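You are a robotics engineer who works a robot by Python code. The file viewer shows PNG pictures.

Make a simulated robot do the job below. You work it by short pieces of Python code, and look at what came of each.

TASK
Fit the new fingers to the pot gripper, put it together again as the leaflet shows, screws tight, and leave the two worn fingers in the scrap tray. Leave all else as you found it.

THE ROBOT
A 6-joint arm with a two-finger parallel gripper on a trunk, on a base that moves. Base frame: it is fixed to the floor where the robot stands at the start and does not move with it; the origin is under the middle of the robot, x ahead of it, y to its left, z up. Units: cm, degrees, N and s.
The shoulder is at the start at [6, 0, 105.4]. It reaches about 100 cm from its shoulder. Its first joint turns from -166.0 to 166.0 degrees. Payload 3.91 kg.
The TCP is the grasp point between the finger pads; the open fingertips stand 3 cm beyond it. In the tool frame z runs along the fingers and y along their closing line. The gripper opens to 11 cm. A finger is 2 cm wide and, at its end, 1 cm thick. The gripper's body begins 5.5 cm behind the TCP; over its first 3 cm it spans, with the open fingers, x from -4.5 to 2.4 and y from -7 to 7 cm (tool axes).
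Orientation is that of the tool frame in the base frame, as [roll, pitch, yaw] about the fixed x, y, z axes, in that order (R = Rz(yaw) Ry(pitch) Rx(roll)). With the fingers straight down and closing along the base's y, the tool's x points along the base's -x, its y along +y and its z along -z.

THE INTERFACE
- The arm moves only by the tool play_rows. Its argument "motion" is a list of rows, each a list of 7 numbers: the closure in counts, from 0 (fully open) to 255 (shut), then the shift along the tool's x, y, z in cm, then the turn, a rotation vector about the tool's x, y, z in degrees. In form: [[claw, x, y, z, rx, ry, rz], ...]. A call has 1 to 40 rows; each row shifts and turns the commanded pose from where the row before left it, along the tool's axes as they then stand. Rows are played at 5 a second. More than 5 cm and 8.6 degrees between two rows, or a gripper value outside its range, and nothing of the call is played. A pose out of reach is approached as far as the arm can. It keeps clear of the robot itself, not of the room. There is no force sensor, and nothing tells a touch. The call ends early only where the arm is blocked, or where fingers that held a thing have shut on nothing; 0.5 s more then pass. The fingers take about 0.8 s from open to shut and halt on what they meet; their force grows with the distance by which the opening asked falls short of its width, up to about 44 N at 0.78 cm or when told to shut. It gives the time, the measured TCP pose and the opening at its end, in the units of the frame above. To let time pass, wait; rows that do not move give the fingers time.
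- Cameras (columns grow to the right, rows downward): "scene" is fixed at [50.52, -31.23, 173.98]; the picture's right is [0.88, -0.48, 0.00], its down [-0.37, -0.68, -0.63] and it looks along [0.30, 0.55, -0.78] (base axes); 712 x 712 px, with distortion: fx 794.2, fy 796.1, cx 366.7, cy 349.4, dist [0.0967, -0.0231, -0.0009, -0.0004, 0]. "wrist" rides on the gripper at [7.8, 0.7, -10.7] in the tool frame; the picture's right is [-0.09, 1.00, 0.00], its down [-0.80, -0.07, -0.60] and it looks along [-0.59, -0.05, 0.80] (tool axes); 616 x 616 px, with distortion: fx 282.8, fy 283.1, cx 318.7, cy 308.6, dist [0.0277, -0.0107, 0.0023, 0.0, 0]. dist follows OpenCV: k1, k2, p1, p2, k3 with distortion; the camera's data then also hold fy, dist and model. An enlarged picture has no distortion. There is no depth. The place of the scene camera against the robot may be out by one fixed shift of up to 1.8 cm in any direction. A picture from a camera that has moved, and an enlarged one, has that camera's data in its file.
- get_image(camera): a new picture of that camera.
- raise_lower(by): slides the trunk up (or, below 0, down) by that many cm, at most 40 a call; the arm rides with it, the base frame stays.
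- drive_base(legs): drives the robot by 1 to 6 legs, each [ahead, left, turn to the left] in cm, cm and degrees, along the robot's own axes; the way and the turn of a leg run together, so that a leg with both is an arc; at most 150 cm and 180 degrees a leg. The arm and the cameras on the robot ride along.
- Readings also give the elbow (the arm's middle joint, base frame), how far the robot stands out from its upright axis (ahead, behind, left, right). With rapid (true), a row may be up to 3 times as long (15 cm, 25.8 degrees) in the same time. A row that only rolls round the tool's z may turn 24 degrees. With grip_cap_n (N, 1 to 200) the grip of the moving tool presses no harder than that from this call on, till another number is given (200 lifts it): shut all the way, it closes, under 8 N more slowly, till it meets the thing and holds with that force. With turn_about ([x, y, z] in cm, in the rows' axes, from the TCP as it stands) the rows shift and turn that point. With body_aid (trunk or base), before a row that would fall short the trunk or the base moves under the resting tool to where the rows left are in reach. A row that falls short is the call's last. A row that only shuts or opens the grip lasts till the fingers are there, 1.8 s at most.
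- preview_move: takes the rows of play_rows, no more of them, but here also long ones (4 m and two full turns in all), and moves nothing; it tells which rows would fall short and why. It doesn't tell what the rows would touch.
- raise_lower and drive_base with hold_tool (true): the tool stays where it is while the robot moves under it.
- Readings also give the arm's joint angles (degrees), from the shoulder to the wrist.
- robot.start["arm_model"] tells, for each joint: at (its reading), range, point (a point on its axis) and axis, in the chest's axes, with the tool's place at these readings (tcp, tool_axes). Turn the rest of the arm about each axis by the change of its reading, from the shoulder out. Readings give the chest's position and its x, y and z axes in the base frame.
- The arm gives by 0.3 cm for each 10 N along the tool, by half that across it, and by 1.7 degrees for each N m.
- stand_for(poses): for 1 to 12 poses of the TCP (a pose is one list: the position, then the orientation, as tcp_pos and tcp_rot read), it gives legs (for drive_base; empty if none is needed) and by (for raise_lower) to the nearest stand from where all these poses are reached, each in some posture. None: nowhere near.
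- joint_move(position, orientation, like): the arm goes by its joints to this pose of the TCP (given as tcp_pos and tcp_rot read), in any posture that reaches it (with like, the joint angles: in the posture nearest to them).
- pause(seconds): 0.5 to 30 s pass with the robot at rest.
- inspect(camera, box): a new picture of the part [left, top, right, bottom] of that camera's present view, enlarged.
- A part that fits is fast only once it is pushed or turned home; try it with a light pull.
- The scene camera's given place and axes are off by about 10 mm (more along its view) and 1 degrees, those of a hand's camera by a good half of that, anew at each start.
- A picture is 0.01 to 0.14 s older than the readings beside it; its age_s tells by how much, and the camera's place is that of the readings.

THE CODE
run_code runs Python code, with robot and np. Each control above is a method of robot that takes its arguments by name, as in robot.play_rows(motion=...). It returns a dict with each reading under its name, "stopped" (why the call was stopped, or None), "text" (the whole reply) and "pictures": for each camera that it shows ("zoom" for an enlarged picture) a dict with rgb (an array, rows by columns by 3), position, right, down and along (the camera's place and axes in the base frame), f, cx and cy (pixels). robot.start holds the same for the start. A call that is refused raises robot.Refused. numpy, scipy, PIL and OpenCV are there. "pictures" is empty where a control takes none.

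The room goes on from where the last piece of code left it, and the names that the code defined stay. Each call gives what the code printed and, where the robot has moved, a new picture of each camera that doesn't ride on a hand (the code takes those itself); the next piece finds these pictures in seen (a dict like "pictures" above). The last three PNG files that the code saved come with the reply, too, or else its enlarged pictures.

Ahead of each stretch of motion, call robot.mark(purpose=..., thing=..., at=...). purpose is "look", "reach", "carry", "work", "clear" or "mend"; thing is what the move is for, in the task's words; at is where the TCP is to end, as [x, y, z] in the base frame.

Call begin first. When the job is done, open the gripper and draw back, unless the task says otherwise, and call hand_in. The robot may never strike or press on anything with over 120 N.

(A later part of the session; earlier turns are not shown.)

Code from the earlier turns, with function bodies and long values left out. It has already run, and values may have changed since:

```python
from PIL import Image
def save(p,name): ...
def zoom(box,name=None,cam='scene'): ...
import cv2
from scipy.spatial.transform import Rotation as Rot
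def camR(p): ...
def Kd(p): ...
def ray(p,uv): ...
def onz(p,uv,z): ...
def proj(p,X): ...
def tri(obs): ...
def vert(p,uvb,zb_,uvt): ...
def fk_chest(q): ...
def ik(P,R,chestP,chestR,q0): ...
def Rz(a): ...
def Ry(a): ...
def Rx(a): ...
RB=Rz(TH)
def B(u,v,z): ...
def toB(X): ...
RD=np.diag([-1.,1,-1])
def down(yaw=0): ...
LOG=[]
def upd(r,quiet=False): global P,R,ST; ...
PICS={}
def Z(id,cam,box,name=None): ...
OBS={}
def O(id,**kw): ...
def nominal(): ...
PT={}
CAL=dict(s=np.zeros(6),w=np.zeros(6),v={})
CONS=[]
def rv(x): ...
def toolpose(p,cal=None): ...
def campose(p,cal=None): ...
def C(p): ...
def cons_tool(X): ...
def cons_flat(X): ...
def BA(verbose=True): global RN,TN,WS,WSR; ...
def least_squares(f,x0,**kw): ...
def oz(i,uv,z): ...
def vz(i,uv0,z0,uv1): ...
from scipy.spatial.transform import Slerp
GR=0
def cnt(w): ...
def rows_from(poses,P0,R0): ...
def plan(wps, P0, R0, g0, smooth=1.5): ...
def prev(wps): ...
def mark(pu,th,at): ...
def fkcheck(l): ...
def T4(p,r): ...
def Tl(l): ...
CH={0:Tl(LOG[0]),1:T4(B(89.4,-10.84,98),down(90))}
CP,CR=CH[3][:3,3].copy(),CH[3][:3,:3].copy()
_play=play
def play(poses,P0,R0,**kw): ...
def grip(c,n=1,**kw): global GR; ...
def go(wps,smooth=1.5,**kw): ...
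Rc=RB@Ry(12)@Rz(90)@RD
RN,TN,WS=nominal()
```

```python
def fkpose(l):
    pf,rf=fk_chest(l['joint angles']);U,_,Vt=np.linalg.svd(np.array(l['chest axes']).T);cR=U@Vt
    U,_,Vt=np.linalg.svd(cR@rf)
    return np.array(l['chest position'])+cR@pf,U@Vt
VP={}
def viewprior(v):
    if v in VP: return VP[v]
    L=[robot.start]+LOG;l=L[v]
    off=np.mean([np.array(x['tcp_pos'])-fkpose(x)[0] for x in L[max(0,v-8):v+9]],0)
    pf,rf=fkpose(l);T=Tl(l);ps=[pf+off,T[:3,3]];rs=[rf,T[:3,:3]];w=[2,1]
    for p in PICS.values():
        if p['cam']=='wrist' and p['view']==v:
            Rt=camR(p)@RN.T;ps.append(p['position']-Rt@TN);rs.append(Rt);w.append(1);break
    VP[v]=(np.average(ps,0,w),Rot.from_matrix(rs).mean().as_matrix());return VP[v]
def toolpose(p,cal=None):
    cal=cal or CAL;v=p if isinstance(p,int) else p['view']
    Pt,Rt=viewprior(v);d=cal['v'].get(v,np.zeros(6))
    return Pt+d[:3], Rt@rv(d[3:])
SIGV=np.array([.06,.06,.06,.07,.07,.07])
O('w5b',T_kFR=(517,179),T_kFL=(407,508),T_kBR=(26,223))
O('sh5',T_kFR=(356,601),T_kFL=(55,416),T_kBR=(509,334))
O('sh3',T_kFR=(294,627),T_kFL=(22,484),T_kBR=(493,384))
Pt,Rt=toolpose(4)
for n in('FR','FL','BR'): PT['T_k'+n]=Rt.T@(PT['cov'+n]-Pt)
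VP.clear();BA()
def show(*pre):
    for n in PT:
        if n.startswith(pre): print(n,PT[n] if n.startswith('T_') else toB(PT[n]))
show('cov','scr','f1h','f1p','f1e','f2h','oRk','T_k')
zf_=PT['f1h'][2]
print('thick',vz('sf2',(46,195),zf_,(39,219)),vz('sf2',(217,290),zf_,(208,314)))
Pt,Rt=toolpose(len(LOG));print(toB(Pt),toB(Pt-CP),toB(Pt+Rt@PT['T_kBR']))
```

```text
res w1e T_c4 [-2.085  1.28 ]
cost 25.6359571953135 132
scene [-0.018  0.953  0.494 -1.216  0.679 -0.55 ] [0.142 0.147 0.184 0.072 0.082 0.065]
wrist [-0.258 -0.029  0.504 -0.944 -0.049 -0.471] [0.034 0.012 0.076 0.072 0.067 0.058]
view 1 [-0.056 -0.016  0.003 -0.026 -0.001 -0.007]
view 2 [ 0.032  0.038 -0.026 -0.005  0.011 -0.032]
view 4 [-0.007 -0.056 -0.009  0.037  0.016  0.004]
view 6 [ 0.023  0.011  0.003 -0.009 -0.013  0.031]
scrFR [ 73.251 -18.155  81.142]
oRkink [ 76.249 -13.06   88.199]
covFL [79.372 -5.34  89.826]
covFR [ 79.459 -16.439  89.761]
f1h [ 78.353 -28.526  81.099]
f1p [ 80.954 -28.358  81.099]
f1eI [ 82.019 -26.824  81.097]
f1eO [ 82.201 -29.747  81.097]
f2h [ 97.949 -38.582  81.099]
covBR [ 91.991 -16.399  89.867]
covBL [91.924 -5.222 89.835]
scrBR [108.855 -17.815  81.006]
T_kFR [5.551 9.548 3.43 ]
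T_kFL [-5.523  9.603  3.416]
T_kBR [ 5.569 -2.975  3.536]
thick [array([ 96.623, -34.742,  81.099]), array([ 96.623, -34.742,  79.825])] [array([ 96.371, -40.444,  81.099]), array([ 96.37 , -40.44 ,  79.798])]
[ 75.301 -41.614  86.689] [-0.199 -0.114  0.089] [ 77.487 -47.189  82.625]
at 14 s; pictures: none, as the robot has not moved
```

```python
r=go([(CP+[0,0,-1.58],None,None,0.7)])
COV_PARK=(CP.copy(),CR.copy())
mark('clear','pot gripper cover',CP)
grip([cnt(1.8),cnt(3.5)])
Z('w6','wrist',[225,20,605,400],'a.png');Z('sh6','scene',[400,450,600,650],'b.png')
```

```text
t 14.6 B [ 75.414 -41.594  85.35 ] rotB [11.7  0.  90. ] w 1.35 q [32.3, 58.7, 0.0, 71.9, -7.4, 59.4, -118.4] stop None
 rows 4 err [-0.086 -0.094  0.33 ] [ 0.  -0.3  0. ]
t 16.0 B [ 75.168 -41.587  85.07 ] rotB [11.7 -0.1 90. ] w 3.51 q [32.5, 58.7, 0.0, 72.0, -7.3, 59.2, -118.5] stop None
at 16 s; pictures: scene, a.png, b.png
```

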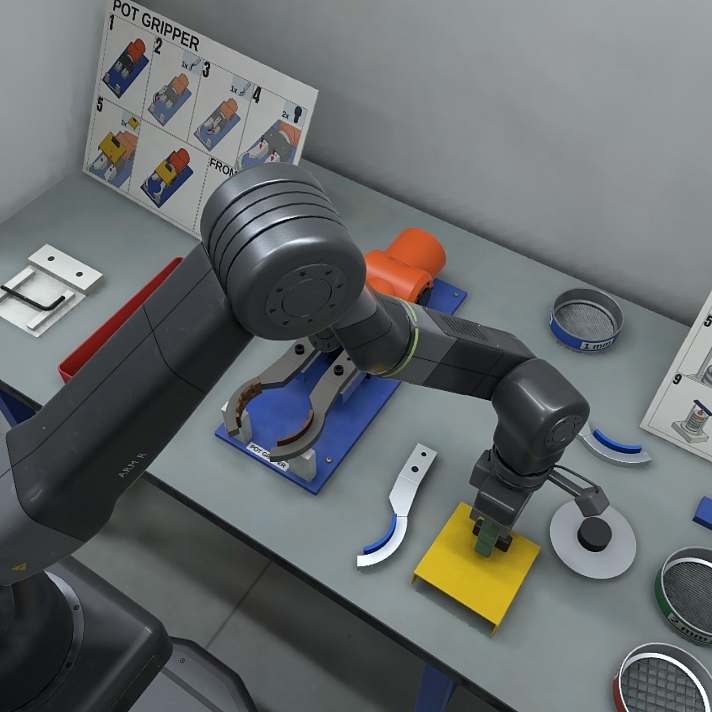

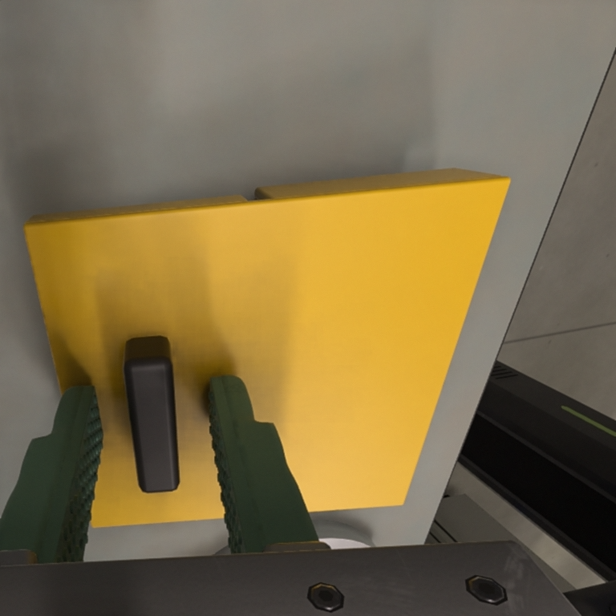

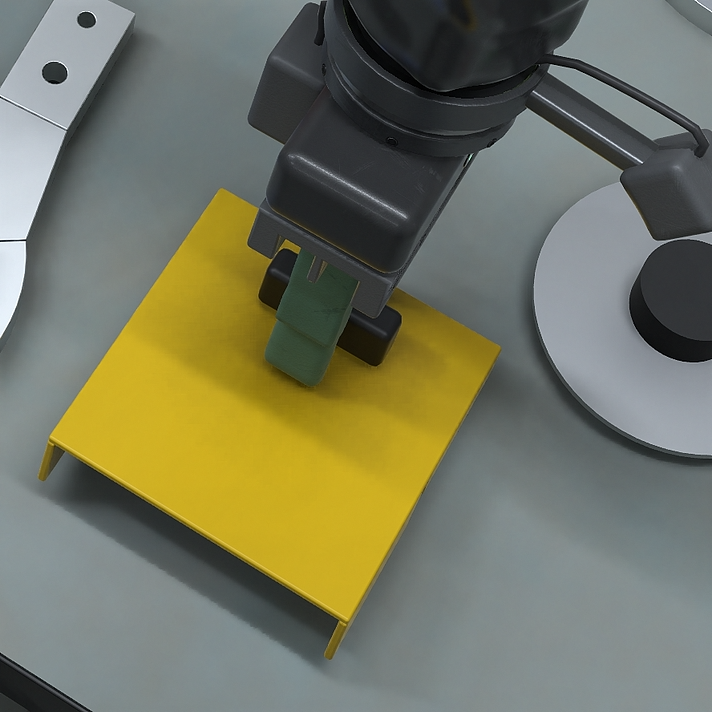

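```python
mark('reach','hex key',B(70,36,84))
r=go([(CP-CR[:,2]*5,None,None,3),(B(79,-26,96),down(90),None,4.5),(B(81,-5,96),down(90),cnt(3.5),4.5)],smooth=2)
Z('w7','wrist',None,'a.png');Z('w7a','wrist',[180,30,400,250],'b.png');Z('s7','scene',[270,280,400,410],'c.png')
```

```text
t 19.7 B [80.85  -5.133 96.06 ] rotB [ 0.1  0.2 90.2] w 3.51 q [-7.3, 36.7, 0.0, 91.7, -0.2, 51.7, -83.1] stop None
 rows 13 err [-0.15  -0.133  0.06 ] [-0.2  0.1  0.2]
at 20 s; pictures: scene, a.png, b.png, c.png
```

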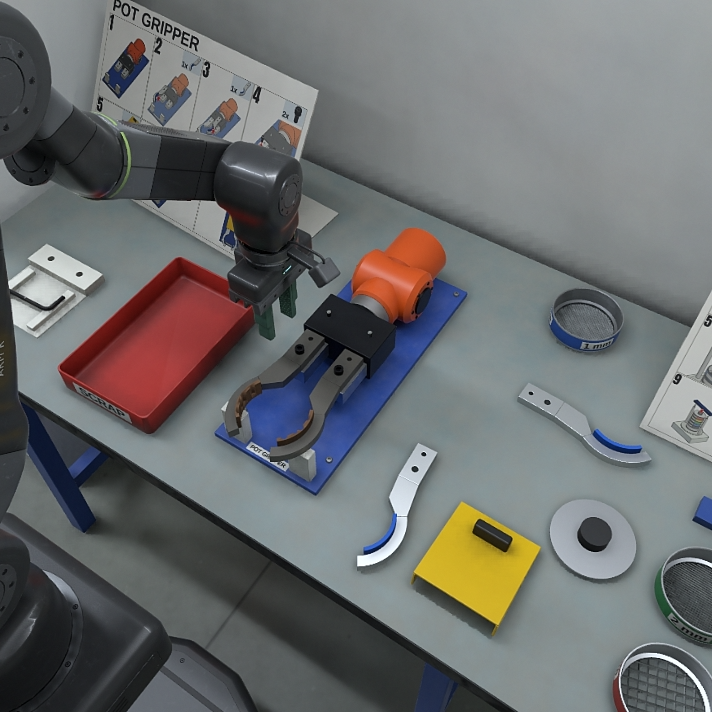

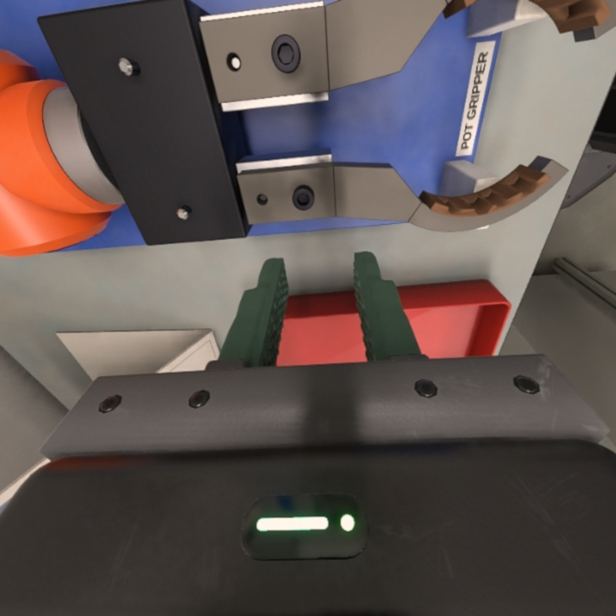

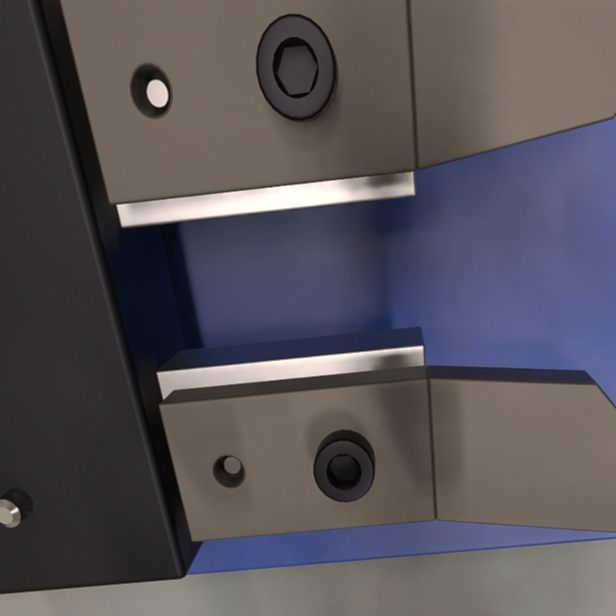

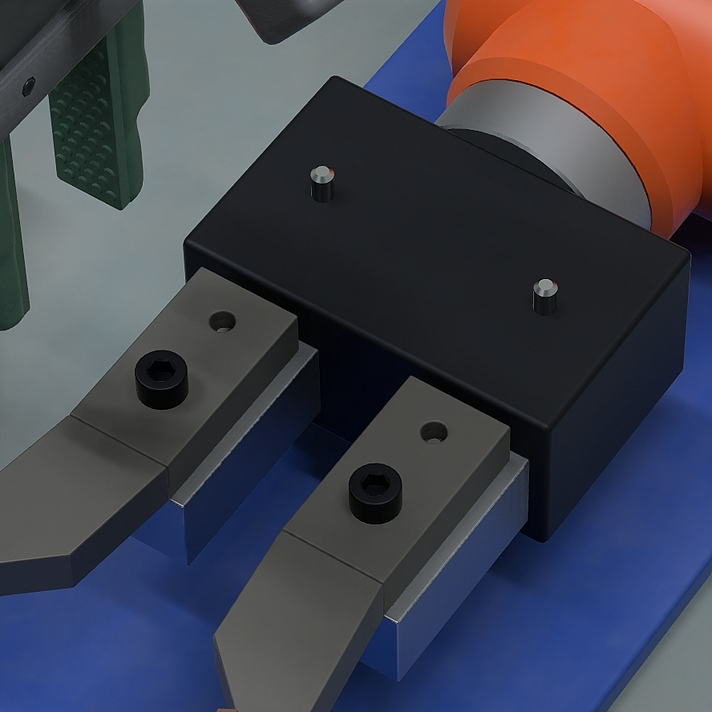

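```python
def gam(id,name,g=0.55):
    a=PICS[id]['rgb'].astype(float)/255;Image.fromarray((255*a**g).astype(np.uint8)).save(name)
Z('w7R','wrist',[256,24,316,84]);Z('w7L','wrist',[278,173,328,223]);Z('w7b','wrist',[100,0,430,330],'c.png')
gam('w7R','a.png');gam('w7L','b.png')
```

```text
at 20 s; pictures: c.png, a.png, b.png
```

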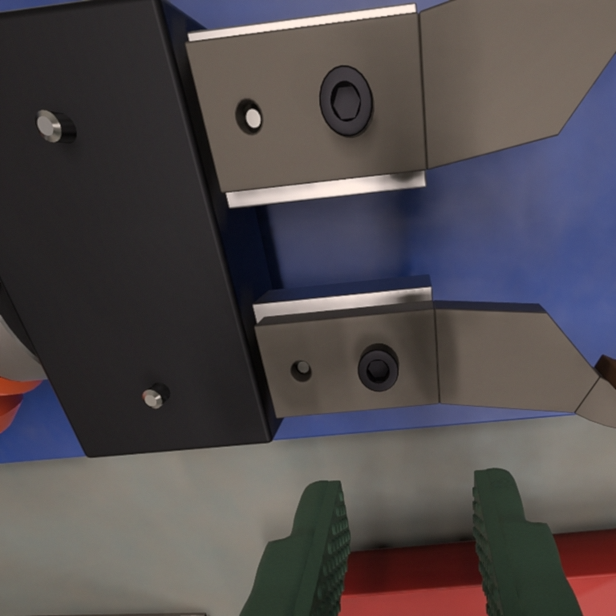

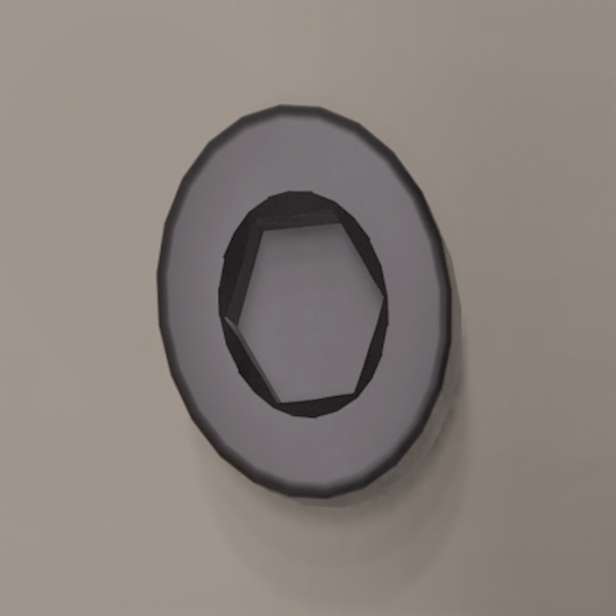

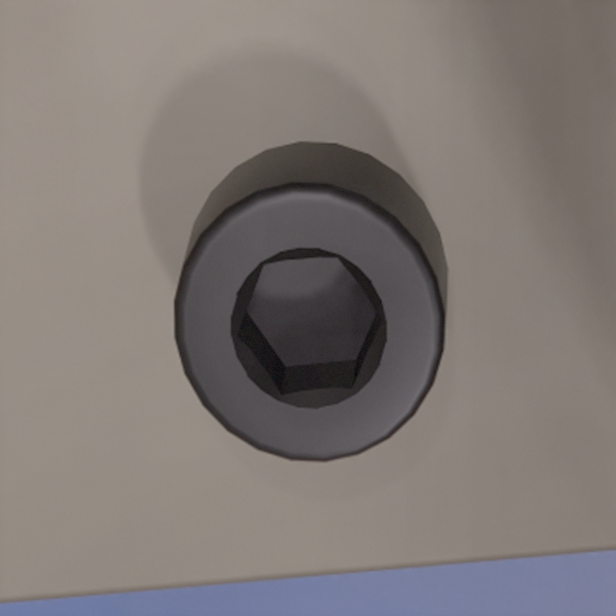

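```python
Z('s7R','scene',[324,355,354,385]);Z('s7L','scene',[285,334,315,364]);Z('sh7','scene',[220,225,350,355],'c.png')
gam('s7R','a.png');gam('s7L','b.png')
```

```text
at 20 s; pictures: c.png, a.png, b.png
```

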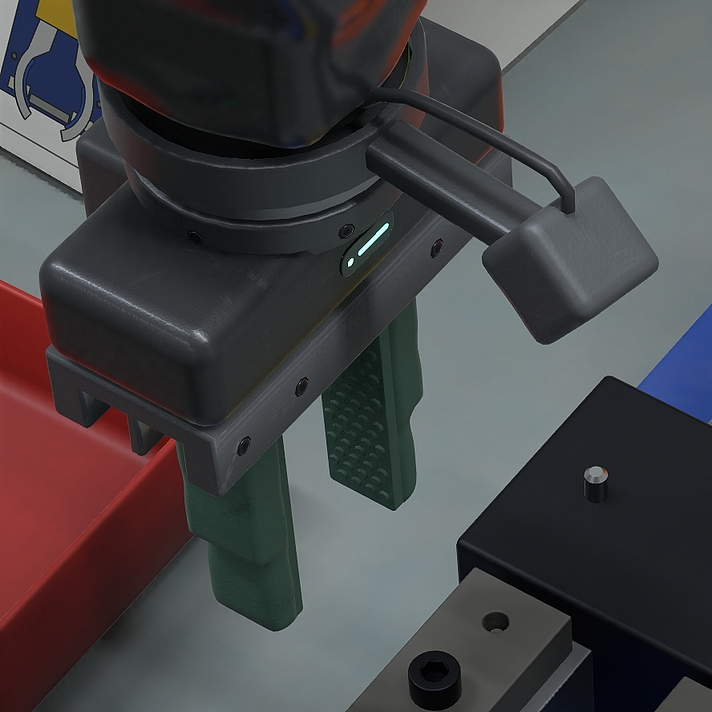

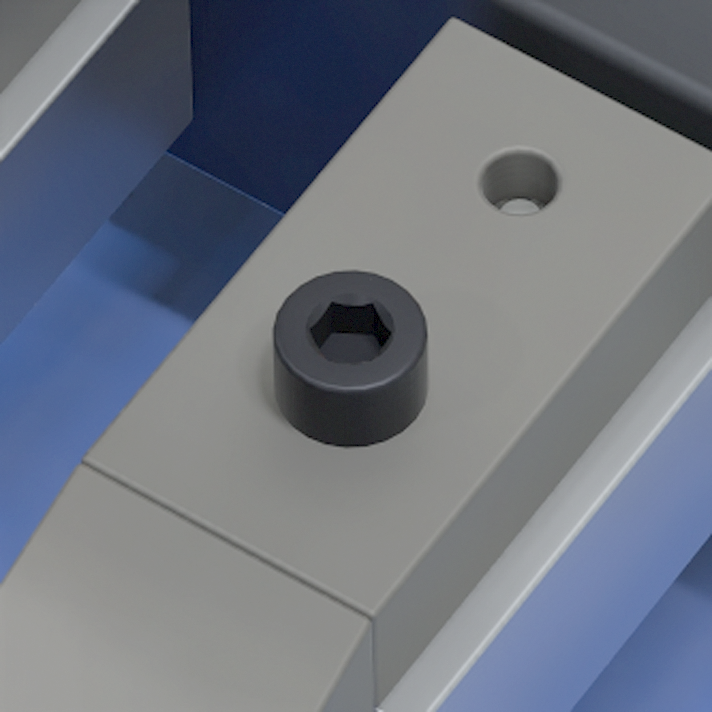

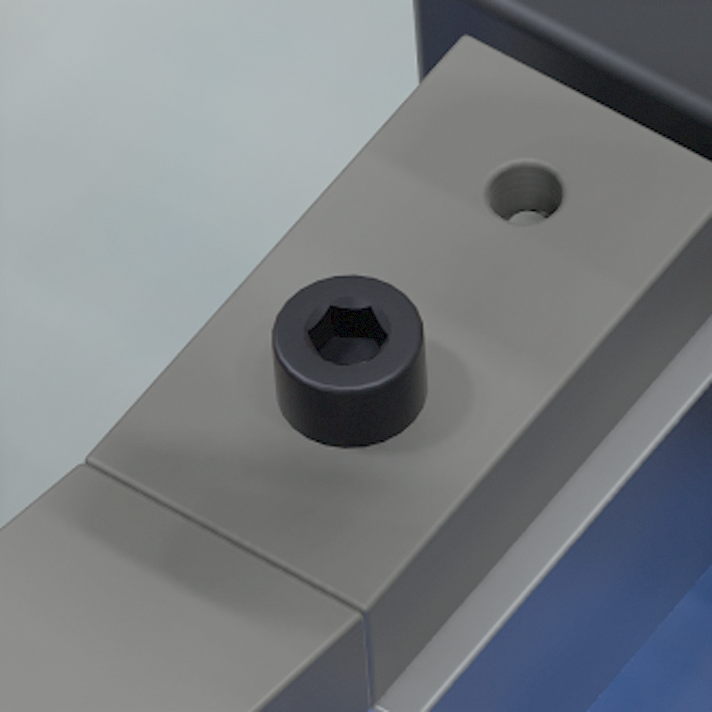

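```python
def BA(verbose=True,last=4):
    cnt_={}
    for (i,n) in OBS: cnt_.setdefault(n,set()).add('s' if PICS[i]['cam']=='scene' else PICS[i]['view'])
    names=[n for n in cnt_ if len(cnt_[n])>1 or n.startswith('T_')]
    for n in names:
        if n not in PT: PT[n]=tri([(C(i),uv) for (i,m),uv in OBS.items() if m==n])[0]
    by={}
    for (i,n),uv in OBS.items():
        if n in names:
            K,d=Kd(PICS[i]);by.setdefault(i,[]).append((n,cv2.undistortPoints(np.array([[uv]]),K,d)[0,0]))
    views=sorted({PICS[i]['view'] for i in by if PICS[i]['cam']=='wrist' or any(n.startswith('T_') for n,_ in by[i])})
    idx={n:k for k,n in enumerate(names)}
    pre={i:(np.array([idx[n] for n,_ in l]),np.array([n.startswith('T_') for n,_ in l]),np.array([u for _,u in l]),np.array([2.5 if n.startswith('T_c') else 1.5 if n.startswith(('cov','T_k')) else 1.0 for n,_ in l])) for i,l in by.items()}
    def un(x):
        cal=dict(s=x[:6],w=x[6:12],v={v:x[12+6*k:18+6*k] for k,v in enumerate(views)})
        return cal,x[12+6*len(views):].reshape(-1,3)
    def f(x,show=False):
        cal,XX=un(x);r=[cal['s']/[1.5,1.5,1.5,1,1,1],cal['w']/0.6]+[d/SIGV for d in cal['v'].values()]
        for i,(ii,tt,uu,sg) in pre.items():
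            p=PICS[i];o,M=campose(p,cal);Y=XX[ii].copy()
            if tt.any(): Pt,Rt=toolpose(p,cal);Y[tt]=Y[tt]@Rt.T+Pt
            c=(Y-o)@M;e=(c[:,:2]/c[:,2:]-uu)*min(p['f'],1300 if p['cam']=='wrist' else 6000)
            if show:
                for k,ee in zip(ii,e):
                    if np.linalg.norm(ee)>2.2: print('  res',i,names[k],ee)
            r.append((e/sg[:,None]).ravel())
        X=dict(zip(names,XX))
        for c in CONS: r.append(np.array(c(X)))
        return np.concatenate(r)
    x0=np.concatenate([CAL['s'],CAL['w']]+[CAL['v'].get(v,np.zeros(6)) for v in views]+[PT[n] for n in names])
    x=x0.copy()
    for it in range(3):
        r0=f(x);J=np.array([(f(x+1e-4*e)-r0)/1e-4 for e in np.eye(len(x))]).T
        w=np.ones(len(r0)) if it==0 else (1+(r0/2)**2)**-.25
        x=x-np.linalg.lstsq(J*w[:,None],r0*w,rcond=None)[0]
    cal,XX=un(x);CAL.update(cal);PT.update(dict(zip(names,XX)))
    if verbose:
        r0=f(x,True)
        print('cost',(r0**2).sum()/2,len(r0)-len(x0));print('scene',cal['s']);print('wrist',cal['w'])
        for v in views[-last:]: print('view',v,cal['v'][v])
O('w7R',sR=(304,303));O('w7L',sL=(309,327))
O('s7R',sR=(350.5,328),oRp=(519.5,181),oReI=(454,16),oRsI=(84,462),oRsO=(372,616))
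O('s7L',sL=(347.5,331),oLp=(525,191.5),oLeO=(467,34),oLsO=(86,462),oLsI=(364,613))
O('w7a',oRp=(151,90.5),oReI=(111,204),oRsI=(416,169),oLp=(229,471),oLeO=(190,540),oLsO=(437,519),oLsI=(428.5,378),oLeI=(160,404),jLfI=(423,346),jLbI=(157,371),jRfI=(415,194),jRbI=(122,226))
O('w7b',pinR=(45.5,125.5),pinL=(151,400),oRsO=(418,13),oReO=(186,43),jRfO=(415,4),jRbO=(188,33),oRkink=(557,134),oLkink=(546,314),oLjO=(575,413),oRsI=(427,169),oLsO=(440,403))
O('s7',pinR=(545.5,284.5),pinL=(322,171.5),oReO=(510,427),oLeI=(296,316),jRfO=(398,624),jLfI=(183,505),jRbO=(528,460),jLbI=(318,349))
O('ss1',jRfO=(534,583),jLfI=(224,414))
O('sh7',T_led=(351,262.5),T_bar=(373.5,238),T_s4=(244,446),T_s3=(302.5,386.5),T_s2=(437,248))
VP.clear();BA()
show('s','pin','o','j','f1h')
print(np.linalg.norm(PT['f1eI']-PT['f1eO']),np.linalg.norm(PT['f1h']-PT['f1p']),np.linalg.norm(PT['sR']-PT['sL']),np.linalg.norm(PT['pinR']-PT['pinL']))
def hexang(i,c,uvs):
    d=np.array([oz(i,uv,c[2]) for uv in uvs]);d=d-d.mean(0);a=np.arctan2(d[:,1],d[:,0])
    return np.degrees(np.angle(np.exp(6j*a).mean()))/6,np.linalg.norm(d,axis=1).mean()
print(hexang('w7R',PT['sR'],[(224,315),(252,216),(336,207),(386,296),(356,395),(276,404)]),hexang('w7L',PT['sL'],[(234,331),(263,263),(339,256),(384,321),(353,389),(280,395)]))
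print('head dia',np.linalg.norm(oz('w7L',(174,325),PT['sL'][2])-oz('w7L',(444,320),PT['sL'][2])))
```

```text
res w1e T_c4 [-2.026  1.287]
cost 34.50339873514017 184
scene [-0.001  1.003  0.529 -1.252  0.688 -0.561]
wrist [-0.259 -0.028  0.502 -0.936 -0.06  -0.469]
view 2 [ 0.038  0.05  -0.041 -0.007  0.007 -0.03 ]
view 4 [-0.002 -0.044 -0.024  0.031  0.005  0.012]
view 6 [ 0.023  0.012  0.008 -0.005 -0.006  0.015]
view 9 [-0.01  -0.028  0.023 -0.003  0.004  0.008]
scrFR [ 73.263 -18.155  81.119]
oRtipO [ 66.225 -14.207  88.169]
oRtipI [ 67.372 -13.519  88.172]
oRkink [ 76.275 -13.06   88.178]
oRjO [ 75.13  -16.372  88.174]
oLtipO [66.179 -7.792 88.178]
oLtipI [67.358 -8.469 88.171]
oLkink [76.248 -8.769 88.167]
oLjO [75.025 -5.51  88.176]
f1h [ 78.355 -28.537  81.103]
scrBR [108.883 -17.818  80.975]
sR [ 81.655 -14.075  89.018]
sL [81.589 -7.658 89.013]
oRp [ 84.263 -14.043  88.178]
oReI [ 85.428 -12.547  88.174]
oRsI [ 79.752 -12.614  88.166]
oRsO [ 79.781 -15.557  88.174]
oLp [84.202 -7.626 88.178]
oLeO [85.397 -6.151 88.171]
oLsO [79.663 -6.212 88.182]
oLsI [79.699 -9.157 88.174]
oLeI [85.374 -9.093 88.177]
jLfI [79.744 -9.534 86.814]
jLbI [85.644 -9.523 86.866]
pinR [ 89.078 -14.196  89.186]
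pinL [88.993 -7.388 89.203]
oReO [ 85.448 -15.505  88.172]
jRfO [ 79.805 -15.949  86.762]
jRbO [ 85.728 -15.9    86.782]
2.9284059119723493 2.6062708660312675 6.417056765024555 6.808599527370259
(np.float64(0.3767287600449308), np.float64(0.36145710328944686)) (np.float64(0.03142986448865179), np.float64(0.3606468474124635))
head dia 1.3002183905237068
at 20 s; pictures: none, as the robot has not moved
```

```python
for z in(81.5,82.2): print('key',[oz('zk',uv,z) for uv in [(20,212),(478,445),(627,311)]])
print('rail',vz('zk',(337,678),80.0,(325,645)))
print('pad',vz('zf',(355,535),88.17,(352,503)),vz('sf2',(612,462),81.1,(624,438)))
def inplane(i,uv,axis,val,view=None):
    Pt,Rt=toolpose(view or PICS[i]['view']);o,v=ray(C(i),uv);o=Rt.T@(o-Pt);v=Rt.T@v;return o+v*(val-o[axis])/v[axis]
print('hand corner',inplane('sh7',(221,496),0,2.16),inplane('sh7',(213,425),0,2.2),inplane('sh7',(57,412),1,5.6))
def keyR(phi,th=30):
    l=Rz(phi)@[1,0,0];s=np.array([0,0,-1.]);n=np.cross(s,l);t=np.radians(th)
    a=np.sin(t)*s-np.cos(t)*n;x=-l;return RB@np.array([x,np.cross(a,x),a]).T
cp=np.array(ST['chest position']);cR=np.array(ST['chest axes']).T
Rk=RB@Ry(-30)@Rz(90)@RD
q=np.array(ST['joint angles'])
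def trace(poses,q,every=3):
    for k,(p,r,g) in enumerate(poses):
        q,e=ik(p,r,cp,cR,q)
        if k%every==0 or k==len(poses)-1: print(k,toB(p).round(1),q.round(0),round(e,2))
    return q
q=trace(plan([(B(69,36,84),Rk,None,4.5)],CP,CR,0),q)
def keyP(phi,S):
    Rr=keyR(phi);return S+[0,0,2.9]-Rr[:,0]*5.5-Rr[:,2]*2.3
q=trace(plan([(B(69,36,95),Rk,None,4.5),(keyP(180,PT['sL'])+[0,0,3],keyR(180),None,4.5)],B(69,36,84),Rk,0),q)
for rng in (range(180,310,20),range(180,50,-20)):
  qq=q
  for phi in rng:
    qq,e=ik(keyP(phi,PT['sL']),keyR(phi),cp,cR,qq);print(phi,qq.round(0),round(e,2))
```

```text
key [array([70.514, 40.916, 81.5  ]), array([71.082, 31.742, 81.5  ]), array([74.182, 31.875, 81.5  ])]
key [array([70.21 , 40.228, 82.2  ]), array([70.773, 31.122, 82.2  ]), array([73.851, 31.254, 82.2  ])]
rail [array([67.419, 31.412, 80.   ]), array([67.467, 31.39 , 80.733])]
pad [array([ 67.894, -14.201,  88.17 ]), array([ 67.918, -14.226,  89.61 ])] [array([ 97.299, -52.322,  81.1  ]), array([ 97.3  , -52.292,  82.393])]
hand corner [ 2.16   5.44  -5.384] [ 2.2    5.421 -7.733] [-2.257  5.6   -5.527]
0 [80.6 -3.7 95.6] [ -9.  37.   0.  93.  -0.  49. -81.] 0.0
3 [77.3  7.6 92.3] [-25.  37.   0. 103.  -7.  32. -59.] 0.0
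6 [73.8 19.4 88.8] [-42.  42.   0. 110. -41.  18. -10.] 0.0
9 [70.4 31.2 85.4] [-54.  51.   0. 107. -75.  22.  35.] 0.0
11 [69. 36. 84.] [-60.  55.   0. 102. -77.  26.  41.] 0.0
0 [69.  36.  85.5] [-61.  53.   0. 103. -73.  27.  37.] 0.0
3 [69.4 33.8 95.1] [-61.  40.   0. 100. -44.  36.   1.] 0.0
6 [70.8 25.5 95.3] [-53.  38.   0.  98. -24.  46. -41.] 0.0
9 [72.2 17.2 95.5] [-45.  39.   0.  96. -21.  59. -70.] 0.0
12 [73.6  8.9 95.7] [-39.  42.   0.  97. -28.  68. -91.] 0.0
15 [75.   0.6 95.9] [ -32.   45.    0.  100.  -41.   73. -107.] 0.0
18 [76.1 -5.7 96.1] [ -26.   48.    0.  105.  -54.   74. -116.] 0.0
180 [ -26.   52.    0.  105.  -55.   72. -112.] 0.0
200 [ -22.   48.    0.  118.  -81.   61. -106.] 0.0
220 [  -9.   46.    0.  128. -118.   57.  -96.] 0.0
240 [   9.   45.    0.  130. -158.   55.  -92.] 0.0
260 [  24.   44.    0.  123. -197.   48.  -86.] 0.0
280 [  29.   43.    0.  111. -235.   42.  -66.] 0.0
300 [  29.   45.    0.  100. -264.   48.  -49.] 0.0
180 [ -26.   52.    0.  105.  -55.   72. -112.] 0.0
160 [ -25.   56.    0.   90.  -38.   86. -114.] 0.0
140 [ -21.   61.    0.   76.  -25.   99. -110.] 0.0
120 [ -16.   65.    0.   63.  -13.  111. -102.] 0.0
100 [-11.  68.   0.  52.   0. 119. -90.] 0.0
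80 [ -4.  70.   0.  46.  14. 123. -75.] 0.0
60 [  2.  70.   0.  44.  28. 120. -61.] 0.0
at 20 s; pictures: none, as the robot has not moved
```

```python
Rk=RB@Rz(3.5)@Ry(-30)@Rz(90)@RD
K0=B(70.8,37.4,81.3)
r=go([(B(72,22,93),RB@Ry(-18)@Rz(90)@RD,None,4.5),(K0-Rk[:,2]*7.0,Rk,cnt(2.2),4)],smooth=2)
Z('w8','wrist',None,'a.png');Z('w8a','wrist',[200,90,440,330],'b.png')
```

```text
t 23.4 B [67.244 37.117 87.48 ] rotB [-30.2   0.1  93.3] w 2.31 q [-63.1, 49.9, 0.0, 103.5, -70.1, 27.5, 33.4] stop None
 rows 13 err [-0.063 -0.07   0.118] [-0.088 -0.206 -0.2  ]
at 23 s; pictures: scene, a.png, b.png
```

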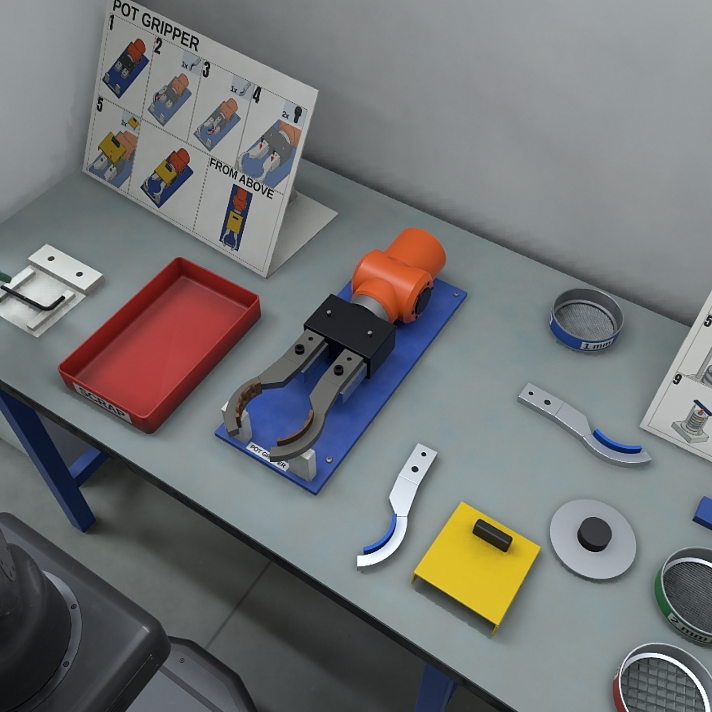

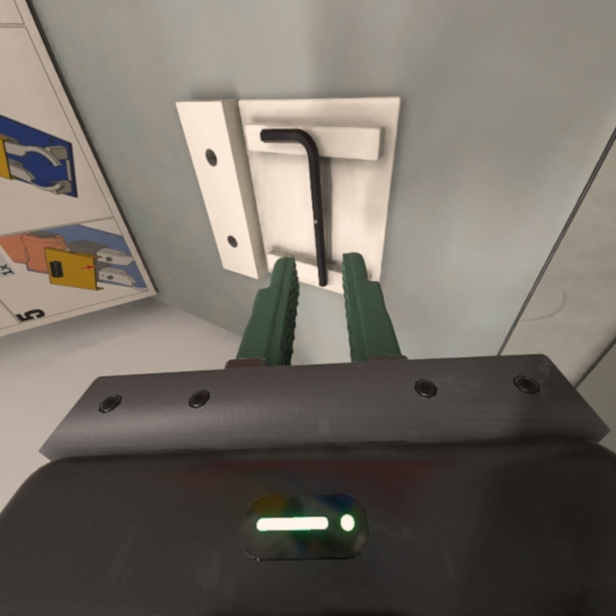

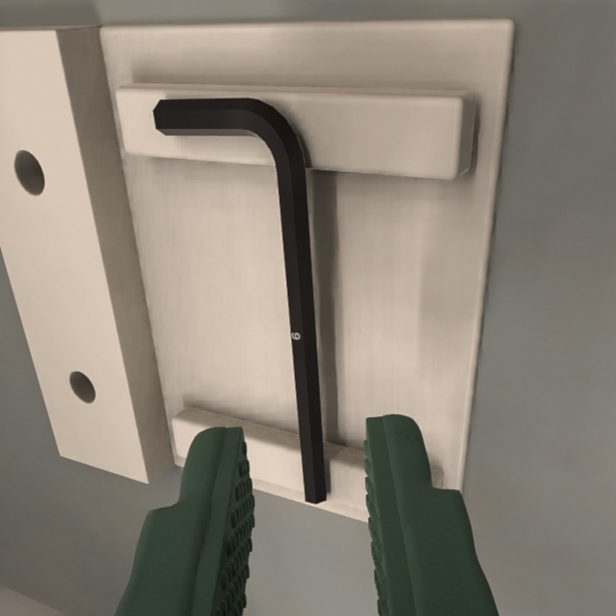

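```python
Z('w8b','wrist',[160,90,360,290]);gam('w8b','a.png',0.7);Z('w8c','wrist',[250,105,340,195]);gam('w8c','b.png',0.55);Z('s8','scene',[0,232,110,342],'c.png')
```

```text
at 23 s; pictures: a.png, b.png, c.png
```

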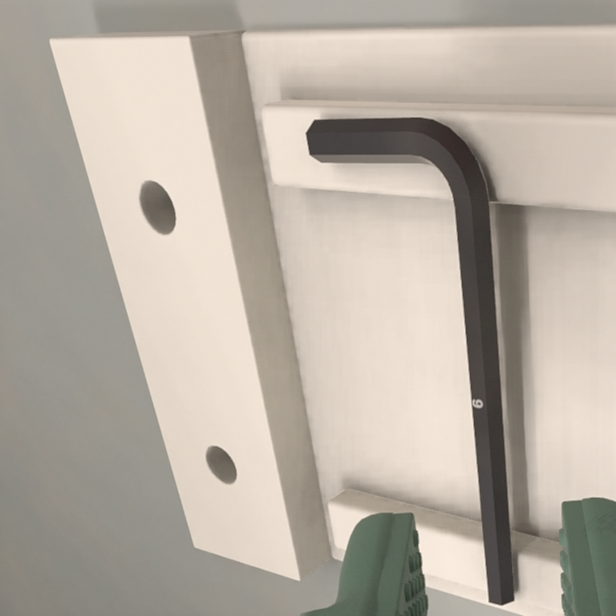

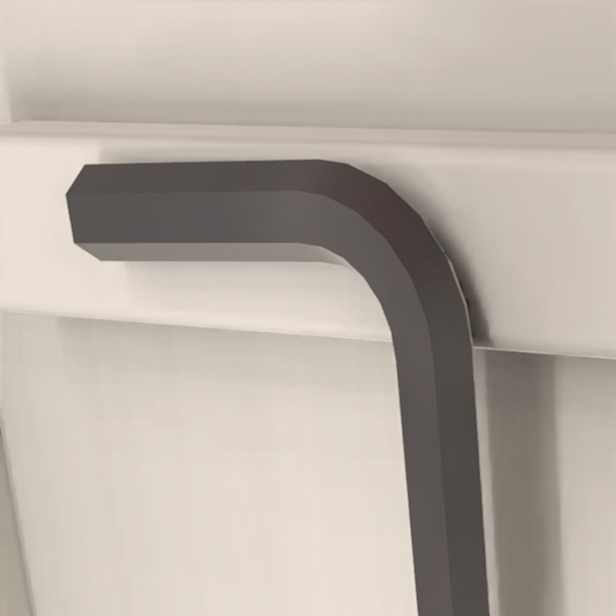

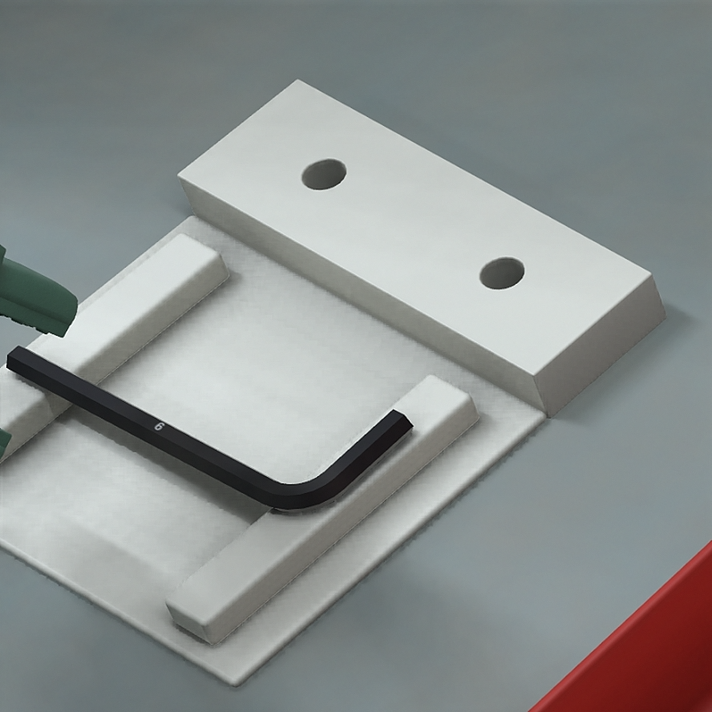

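```python
O('w8c',kSa=(66,194),kSb=(73,243),kSc=(85,165))
O('zk',kSa=(635,314),kSb=(619,306),kSc=(651,333),kLa=(30,206),kLb=(12,220),kLc=(10,240),k6=(251,333))
O('w8b',kLa=(489,601),kLb=(502,605),kLc=(514,601),k6=(477.5,404),hR=(157.5,207.5),hL=(221.5,465),bRF=(190,36),bRB=(50,39),bLF=(299,581),bLB=(194,547))
O('s8',hR=(502,273),hL=(324,174),bRF=(533,375),bRB=(651,272),bLF=(177,175),bLB=(298,79),restRF=(236,684))
O('w8a',restRF=(514,20))
VP.clear();BA();show('k','h','b','rest','sR','sL','f1h')
zr=PT['k6'][2]-0.6
print([oz('w8a',uv,zr) for uv in [(460,97),(455,178),(117,90),(124,152),(173,418)]],oz('s8',(222,257),zr),oz('s8',(184,233),zr))
print('hole',np.linalg.norm(oz('s8',(479,275),PT['hR'][2])-oz('s8',(525,271),PT['hR'][2])))
```

```text
res w1e T_c4 [-2.287  1.057]
cost 38.50645556183017 198
scene [-0.035  1.007  0.543 -1.234  0.714 -0.508]
wrist [-0.247 -0.023  0.466 -0.953 -0.08  -0.437]
view 4 [ 0.011 -0.041 -0.016  0.03   0.004  0.015]
view 6 [ 0.005  0.017  0.003 -0.005 -0.007  0.018]
view 9 [ 0.006 -0.018  0.034  0.001  0.005  0.015]
view 10 [-0.027 -0.03  -0.03   0.002 -0.005  0.003]
f1h [ 78.355 -28.537  81.152]
sR [ 81.667 -14.085  89.071]
sL [81.607 -7.67  89.071]
kSa [74.203 31.6   81.713]
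kSb [74.211 31.949 81.694]
kSc [74.243 31.438 81.373]
kLa [70.65  40.655 81.792]
kLb [70.295 40.637 81.813]
kLc [70.134 40.643 81.524]
k6 [70.762 36.041 81.73 ]
hR [78.875 33.199 81.468]
hL [78.836 39.214 81.457]
bRF [76.912 30.199 81.441]
bRB [80.89  30.248 81.452]
bLF [76.786 42.101 81.534]
bLB [80.791 42.183 81.476]
restRF [66.959 30.144 80.058]
[array([67.44 , 31.206, 81.13 ]), array([67.399, 32.528, 81.13 ]), array([75.684, 31.328, 81.13 ]), array([75.785, 32.59 , 81.13 ]), array([75.596, 39.645, 81.13 ])] [75.668 39.503 81.13 ] [75.715 40.869 81.13 ]
hole 1.0859316428445562
at 23 s; pictures: none, as the robot has not moved
```

```python
OFF=(np.zeros(3),np.eye(3))
def sync(v=None):
    global OFF
    v=v or len(LOG);Pt,Rt=toolpose(v);T=CH[v-1];OFF=(Pt-T[:3,3],Rt@T[:3,:3].T)
    print('off',toB(OFF[0]),toB(Rot.from_matrix(OFF[1]).as_rotvec(degrees=True)))
def aim(p,r): return np.array(p)-OFF[0],OFF[1].T@r
sync()
kl=RB@Rz(93.6)@[1,0,0];KC=B(71.043,31.58,81.43)
Rk=RB@Rz(3.6)@Ry(-30)@Rz(90)@RD
Pk=KC+kl*6.0-Rk[:,2]*2.42
r=go([(*aim(Pk-Rk[:,2]*1.5,Rk),cnt(1.35),1.2),(*aim(Pk,Rk),None,0.7)])
Z('w9','wrist',[200,110,440,350],'a.png');Z('s9','scene',[0,232,110,342],'b.png')
```

```text
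off [-0.115 -0.018  0.049] [-0.057 -0.256 -0.194]
t 25.0 B [69.393 37.459 83.74 ] rotB [-29.9  -0.1  93.7] w 1.4 q [-59.8, 55.2, 0.0, 101.1, -77.8, 24.8, 38.5] stop None
 rows 7 err [-0.181 -0.051  0.263] [ 0.037 -0.15  -0.094]
at 25 s; pictures: scene, a.png, b.png
```

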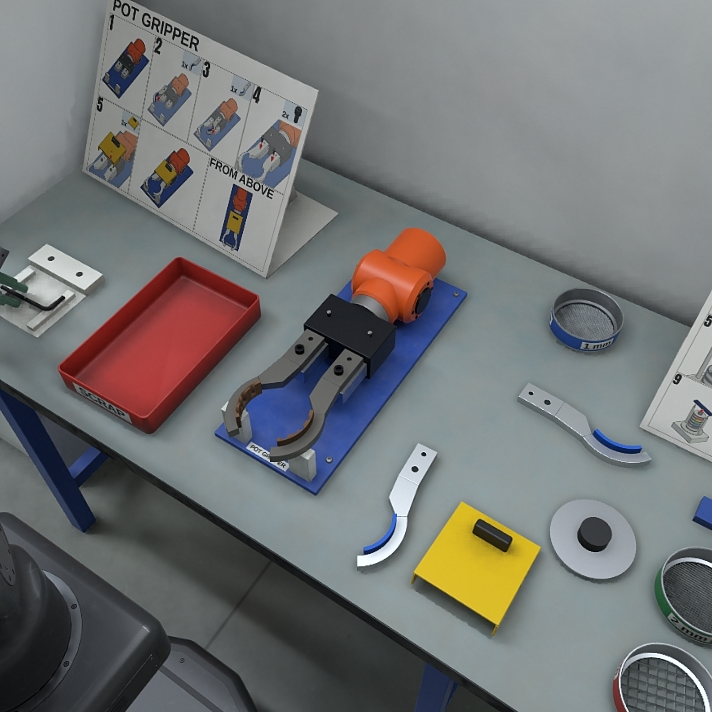

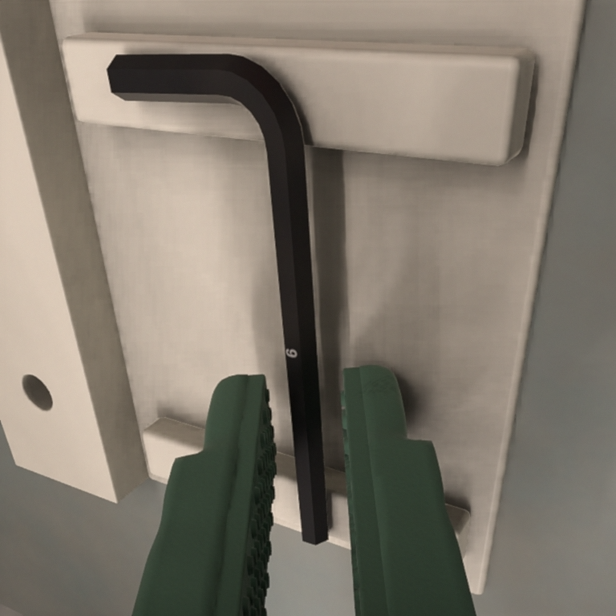

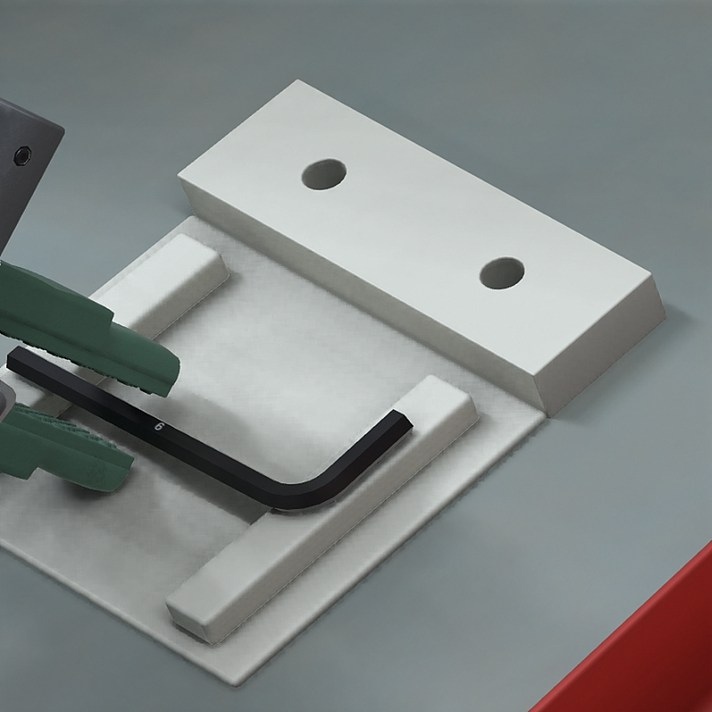

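```python
O('w9',kSa=(107,68),kSb=(111,92),kSc=(115,55),k6=(291.5,353.5),kLa=(302,541),kLb=(316,545),kLc=(328,540),hL=(37.5,392.5),bLF=(117,503),bLB=(16,465))
O('s9',T_s1=(22.5,155.5))
VP.clear();BA(last=2);sync()
def intool(X,v=None):
    Pt,Rt=toolpose(v or len(LOG));return (np.array(X)-Pt)@Rt
print(intool(PT['k6']-[0,0,.3]),intool((PT['kLa']+PT['kLb'])/2-[0,0,.3]),intool((PT['kSa']+PT['kSb'])/2-[0,0,.3]))
show('k')
```

```text
res w1e T_c4 [-2.284  0.967]
cost 41.45506075780625 220
scene [-0.046  1.037  0.502 -1.227  0.732 -0.5  ]
wrist [-0.248 -0.022  0.461 -0.953 -0.088 -0.429]
view 10 [ 0.01  -0.038 -0.028 -0.     0.004 -0.003]
view 11 [-0.058  0.01   0.01  -0.01   0.008 -0.001]
off [-0.227  0.019  0.288] [ 0.045 -0.148 -0.105]
[ 1.605 -0.007  2.688] [-3.003 -0.044  2.633] [ 6.091 -2.734  4.274]
kSa [74.225 31.569 81.719]
kSb [74.234 31.92  81.701]
kSc [74.27  31.411 81.388]
kLa [70.666 40.604 81.827]
kLb [70.335 40.63  81.792]
kLc [70.169 40.621 81.52 ]
k6 [70.793 36.019 81.734]
at 25 s; pictures: none, as the robot has not moved
```

```python
r=play([(CP+CR[:,2]*0.27,CR,GR),(CP+CR[:,2]*0.27,CR,255)],CP,CR)
KEY_PICK=(CP.copy(),CR.copy(),len(LOG))
Z('w10','wrist',[200,110,440,350],'a.png');Z('s10','scene',[0,232,110,342],'b.png')
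```

```text
t 25.9 B [69.549 37.432 83.64 ] rotB [-30.    0.1  93.8] w 0.49 q [-59.7, 55.5, 0.0, 100.9, -78.2, 24.9, 38.7] stop None
 rows 2 err [-0.159 -0.087  0.398] [-0.156 -0.263  0.007]
at 26 s; pictures: scene, a.png, b.png
```

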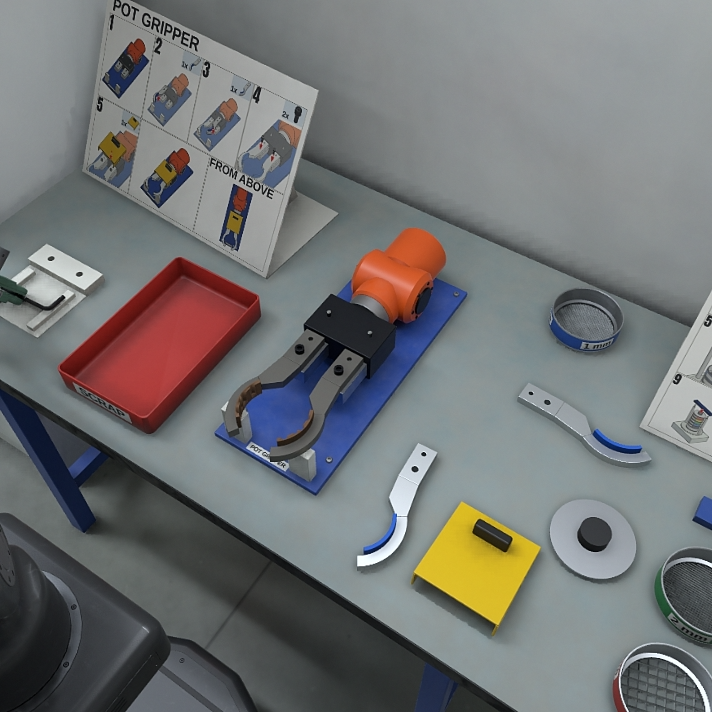

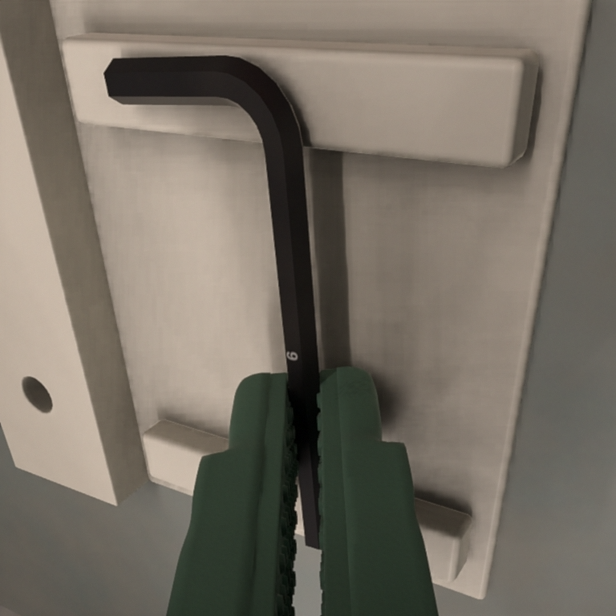

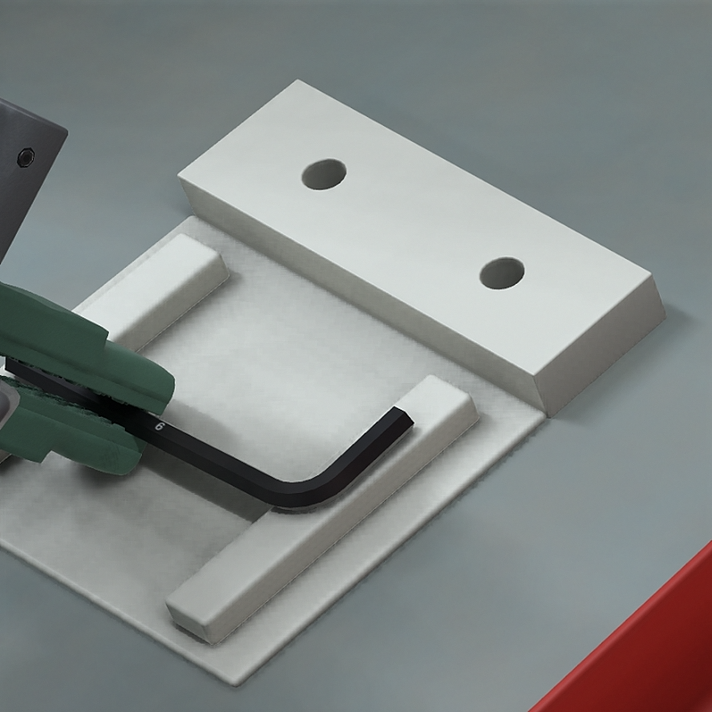

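```python
TIP=np.array([6.09,-2.76,4.10])
def keypose(S,phi,h):
    Rr=keyR(phi)@KFIX;return S+[0,0,h]-Rr@TIP,Rr
KFIX=np.eye(3)
OFF=(B(-0.15,0,0.15),np.eye(3))
p1,r1=aim(*keypose(PT['sL'],120,1.2))
Rmid=Slerp([0,1],Rot.from_matrix([CR,r1]))(0.85).as_matrix()
wps=[(CP+[0,0,4],None,None,2),(p1+B(-1,8,3.0),Rmid,None,4.5),(p1+[0,0,1.5],r1,None,3),(p1,r1,None,1)]
q=trace(plan(wps,CP,CR,GR,2),np.array(ST['joint angles']),2)
for S in (PT['sL'],PT['sR']):
    qq=q
    for phi,h in [(120,2),(120,0),(150,0),(180,0),(210,0),(225,0),(240,0)]:
        qq,e=ik(*keypose(S,phi,h),cp,cR,qq);print(phi,h,qq.round(0))
print(robot.preview_move(motion=rows_from(plan(wps,CP,CR,GR,2),CP,CR))['text'])
```

```text
0 [69.7 37.5 83.7] [-60.  56.   0. 100. -77.  25.  37.] 0.0
2 [69.9 36.9 86.8] [-60.  52.   0. 100. -65.  26.  25.] 0.0
4 [71.5 32.  89.1] [-56.  47.   0.  96. -27.  31. -19.] 0.0
6 [73.4 26.1 91.1] [-47.  45.   0.  89.  -6.  48. -51.] 0.0
8 [75.3 20.1 93.1] [-38.  46.   0.  82.  -0.  67. -68.] 0.0
10 [77.2 14.1 95.1] [-31.  50.   0.  74.   0.  85. -79.] 0.0
12 [79.1  8.2 96.9] [-25.  54.   0.  67.  -3. 102. -89.] 0.0
14 [80.1  2.5 96.8] [-20.  59.   0.  64.  -9. 110. -97.] 0.0
16 [80.6 -1.2 95.5] [ -17.   63.    0.   63.  -13.  113. -102.] 0.0
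18 [80.6 -1.3 94.6] [ -17.   64.    0.   63.  -13.  112. -102.] 0.0
120 2 [ -17.   63.    0.   63.  -13.  113. -102.]
120 0 [ -17.   65.    0.   63.  -13.  111. -102.]
150 0 [ -24.   58.    0.   83.  -31.   93. -112.]
180 0 [ -26.   51.    0.  105.  -55.   72. -112.]
210 0 [ -17.   46.    0.  125.  -98.   58. -101.]
225 0 [  -5.   45.    0.  130. -128.   57.  -95.]
240 0 [  10.   44.    0.  130. -159.   55.  -92.]
120 2 [ -11.   62.    0.   66.  -18.  110. -106.]
120 0 [ -11.   64.    0.   66.  -18.  108. -106.]
150 0 [ -17.   57.    0.   87.  -36.   88. -114.]
180 0 [ -18.   50.    0.  109.  -63.   68. -112.]
210 0 [  -3.   45.    0.  127. -112.   57.  -99.]
225 0 [  10.   44.    0.  129. -143.   55.  -94.]
240 0 [  24.   44.    0.  127. -173.   51.  -91.]
every row is in reach
at 26 s; pictures: scene
```

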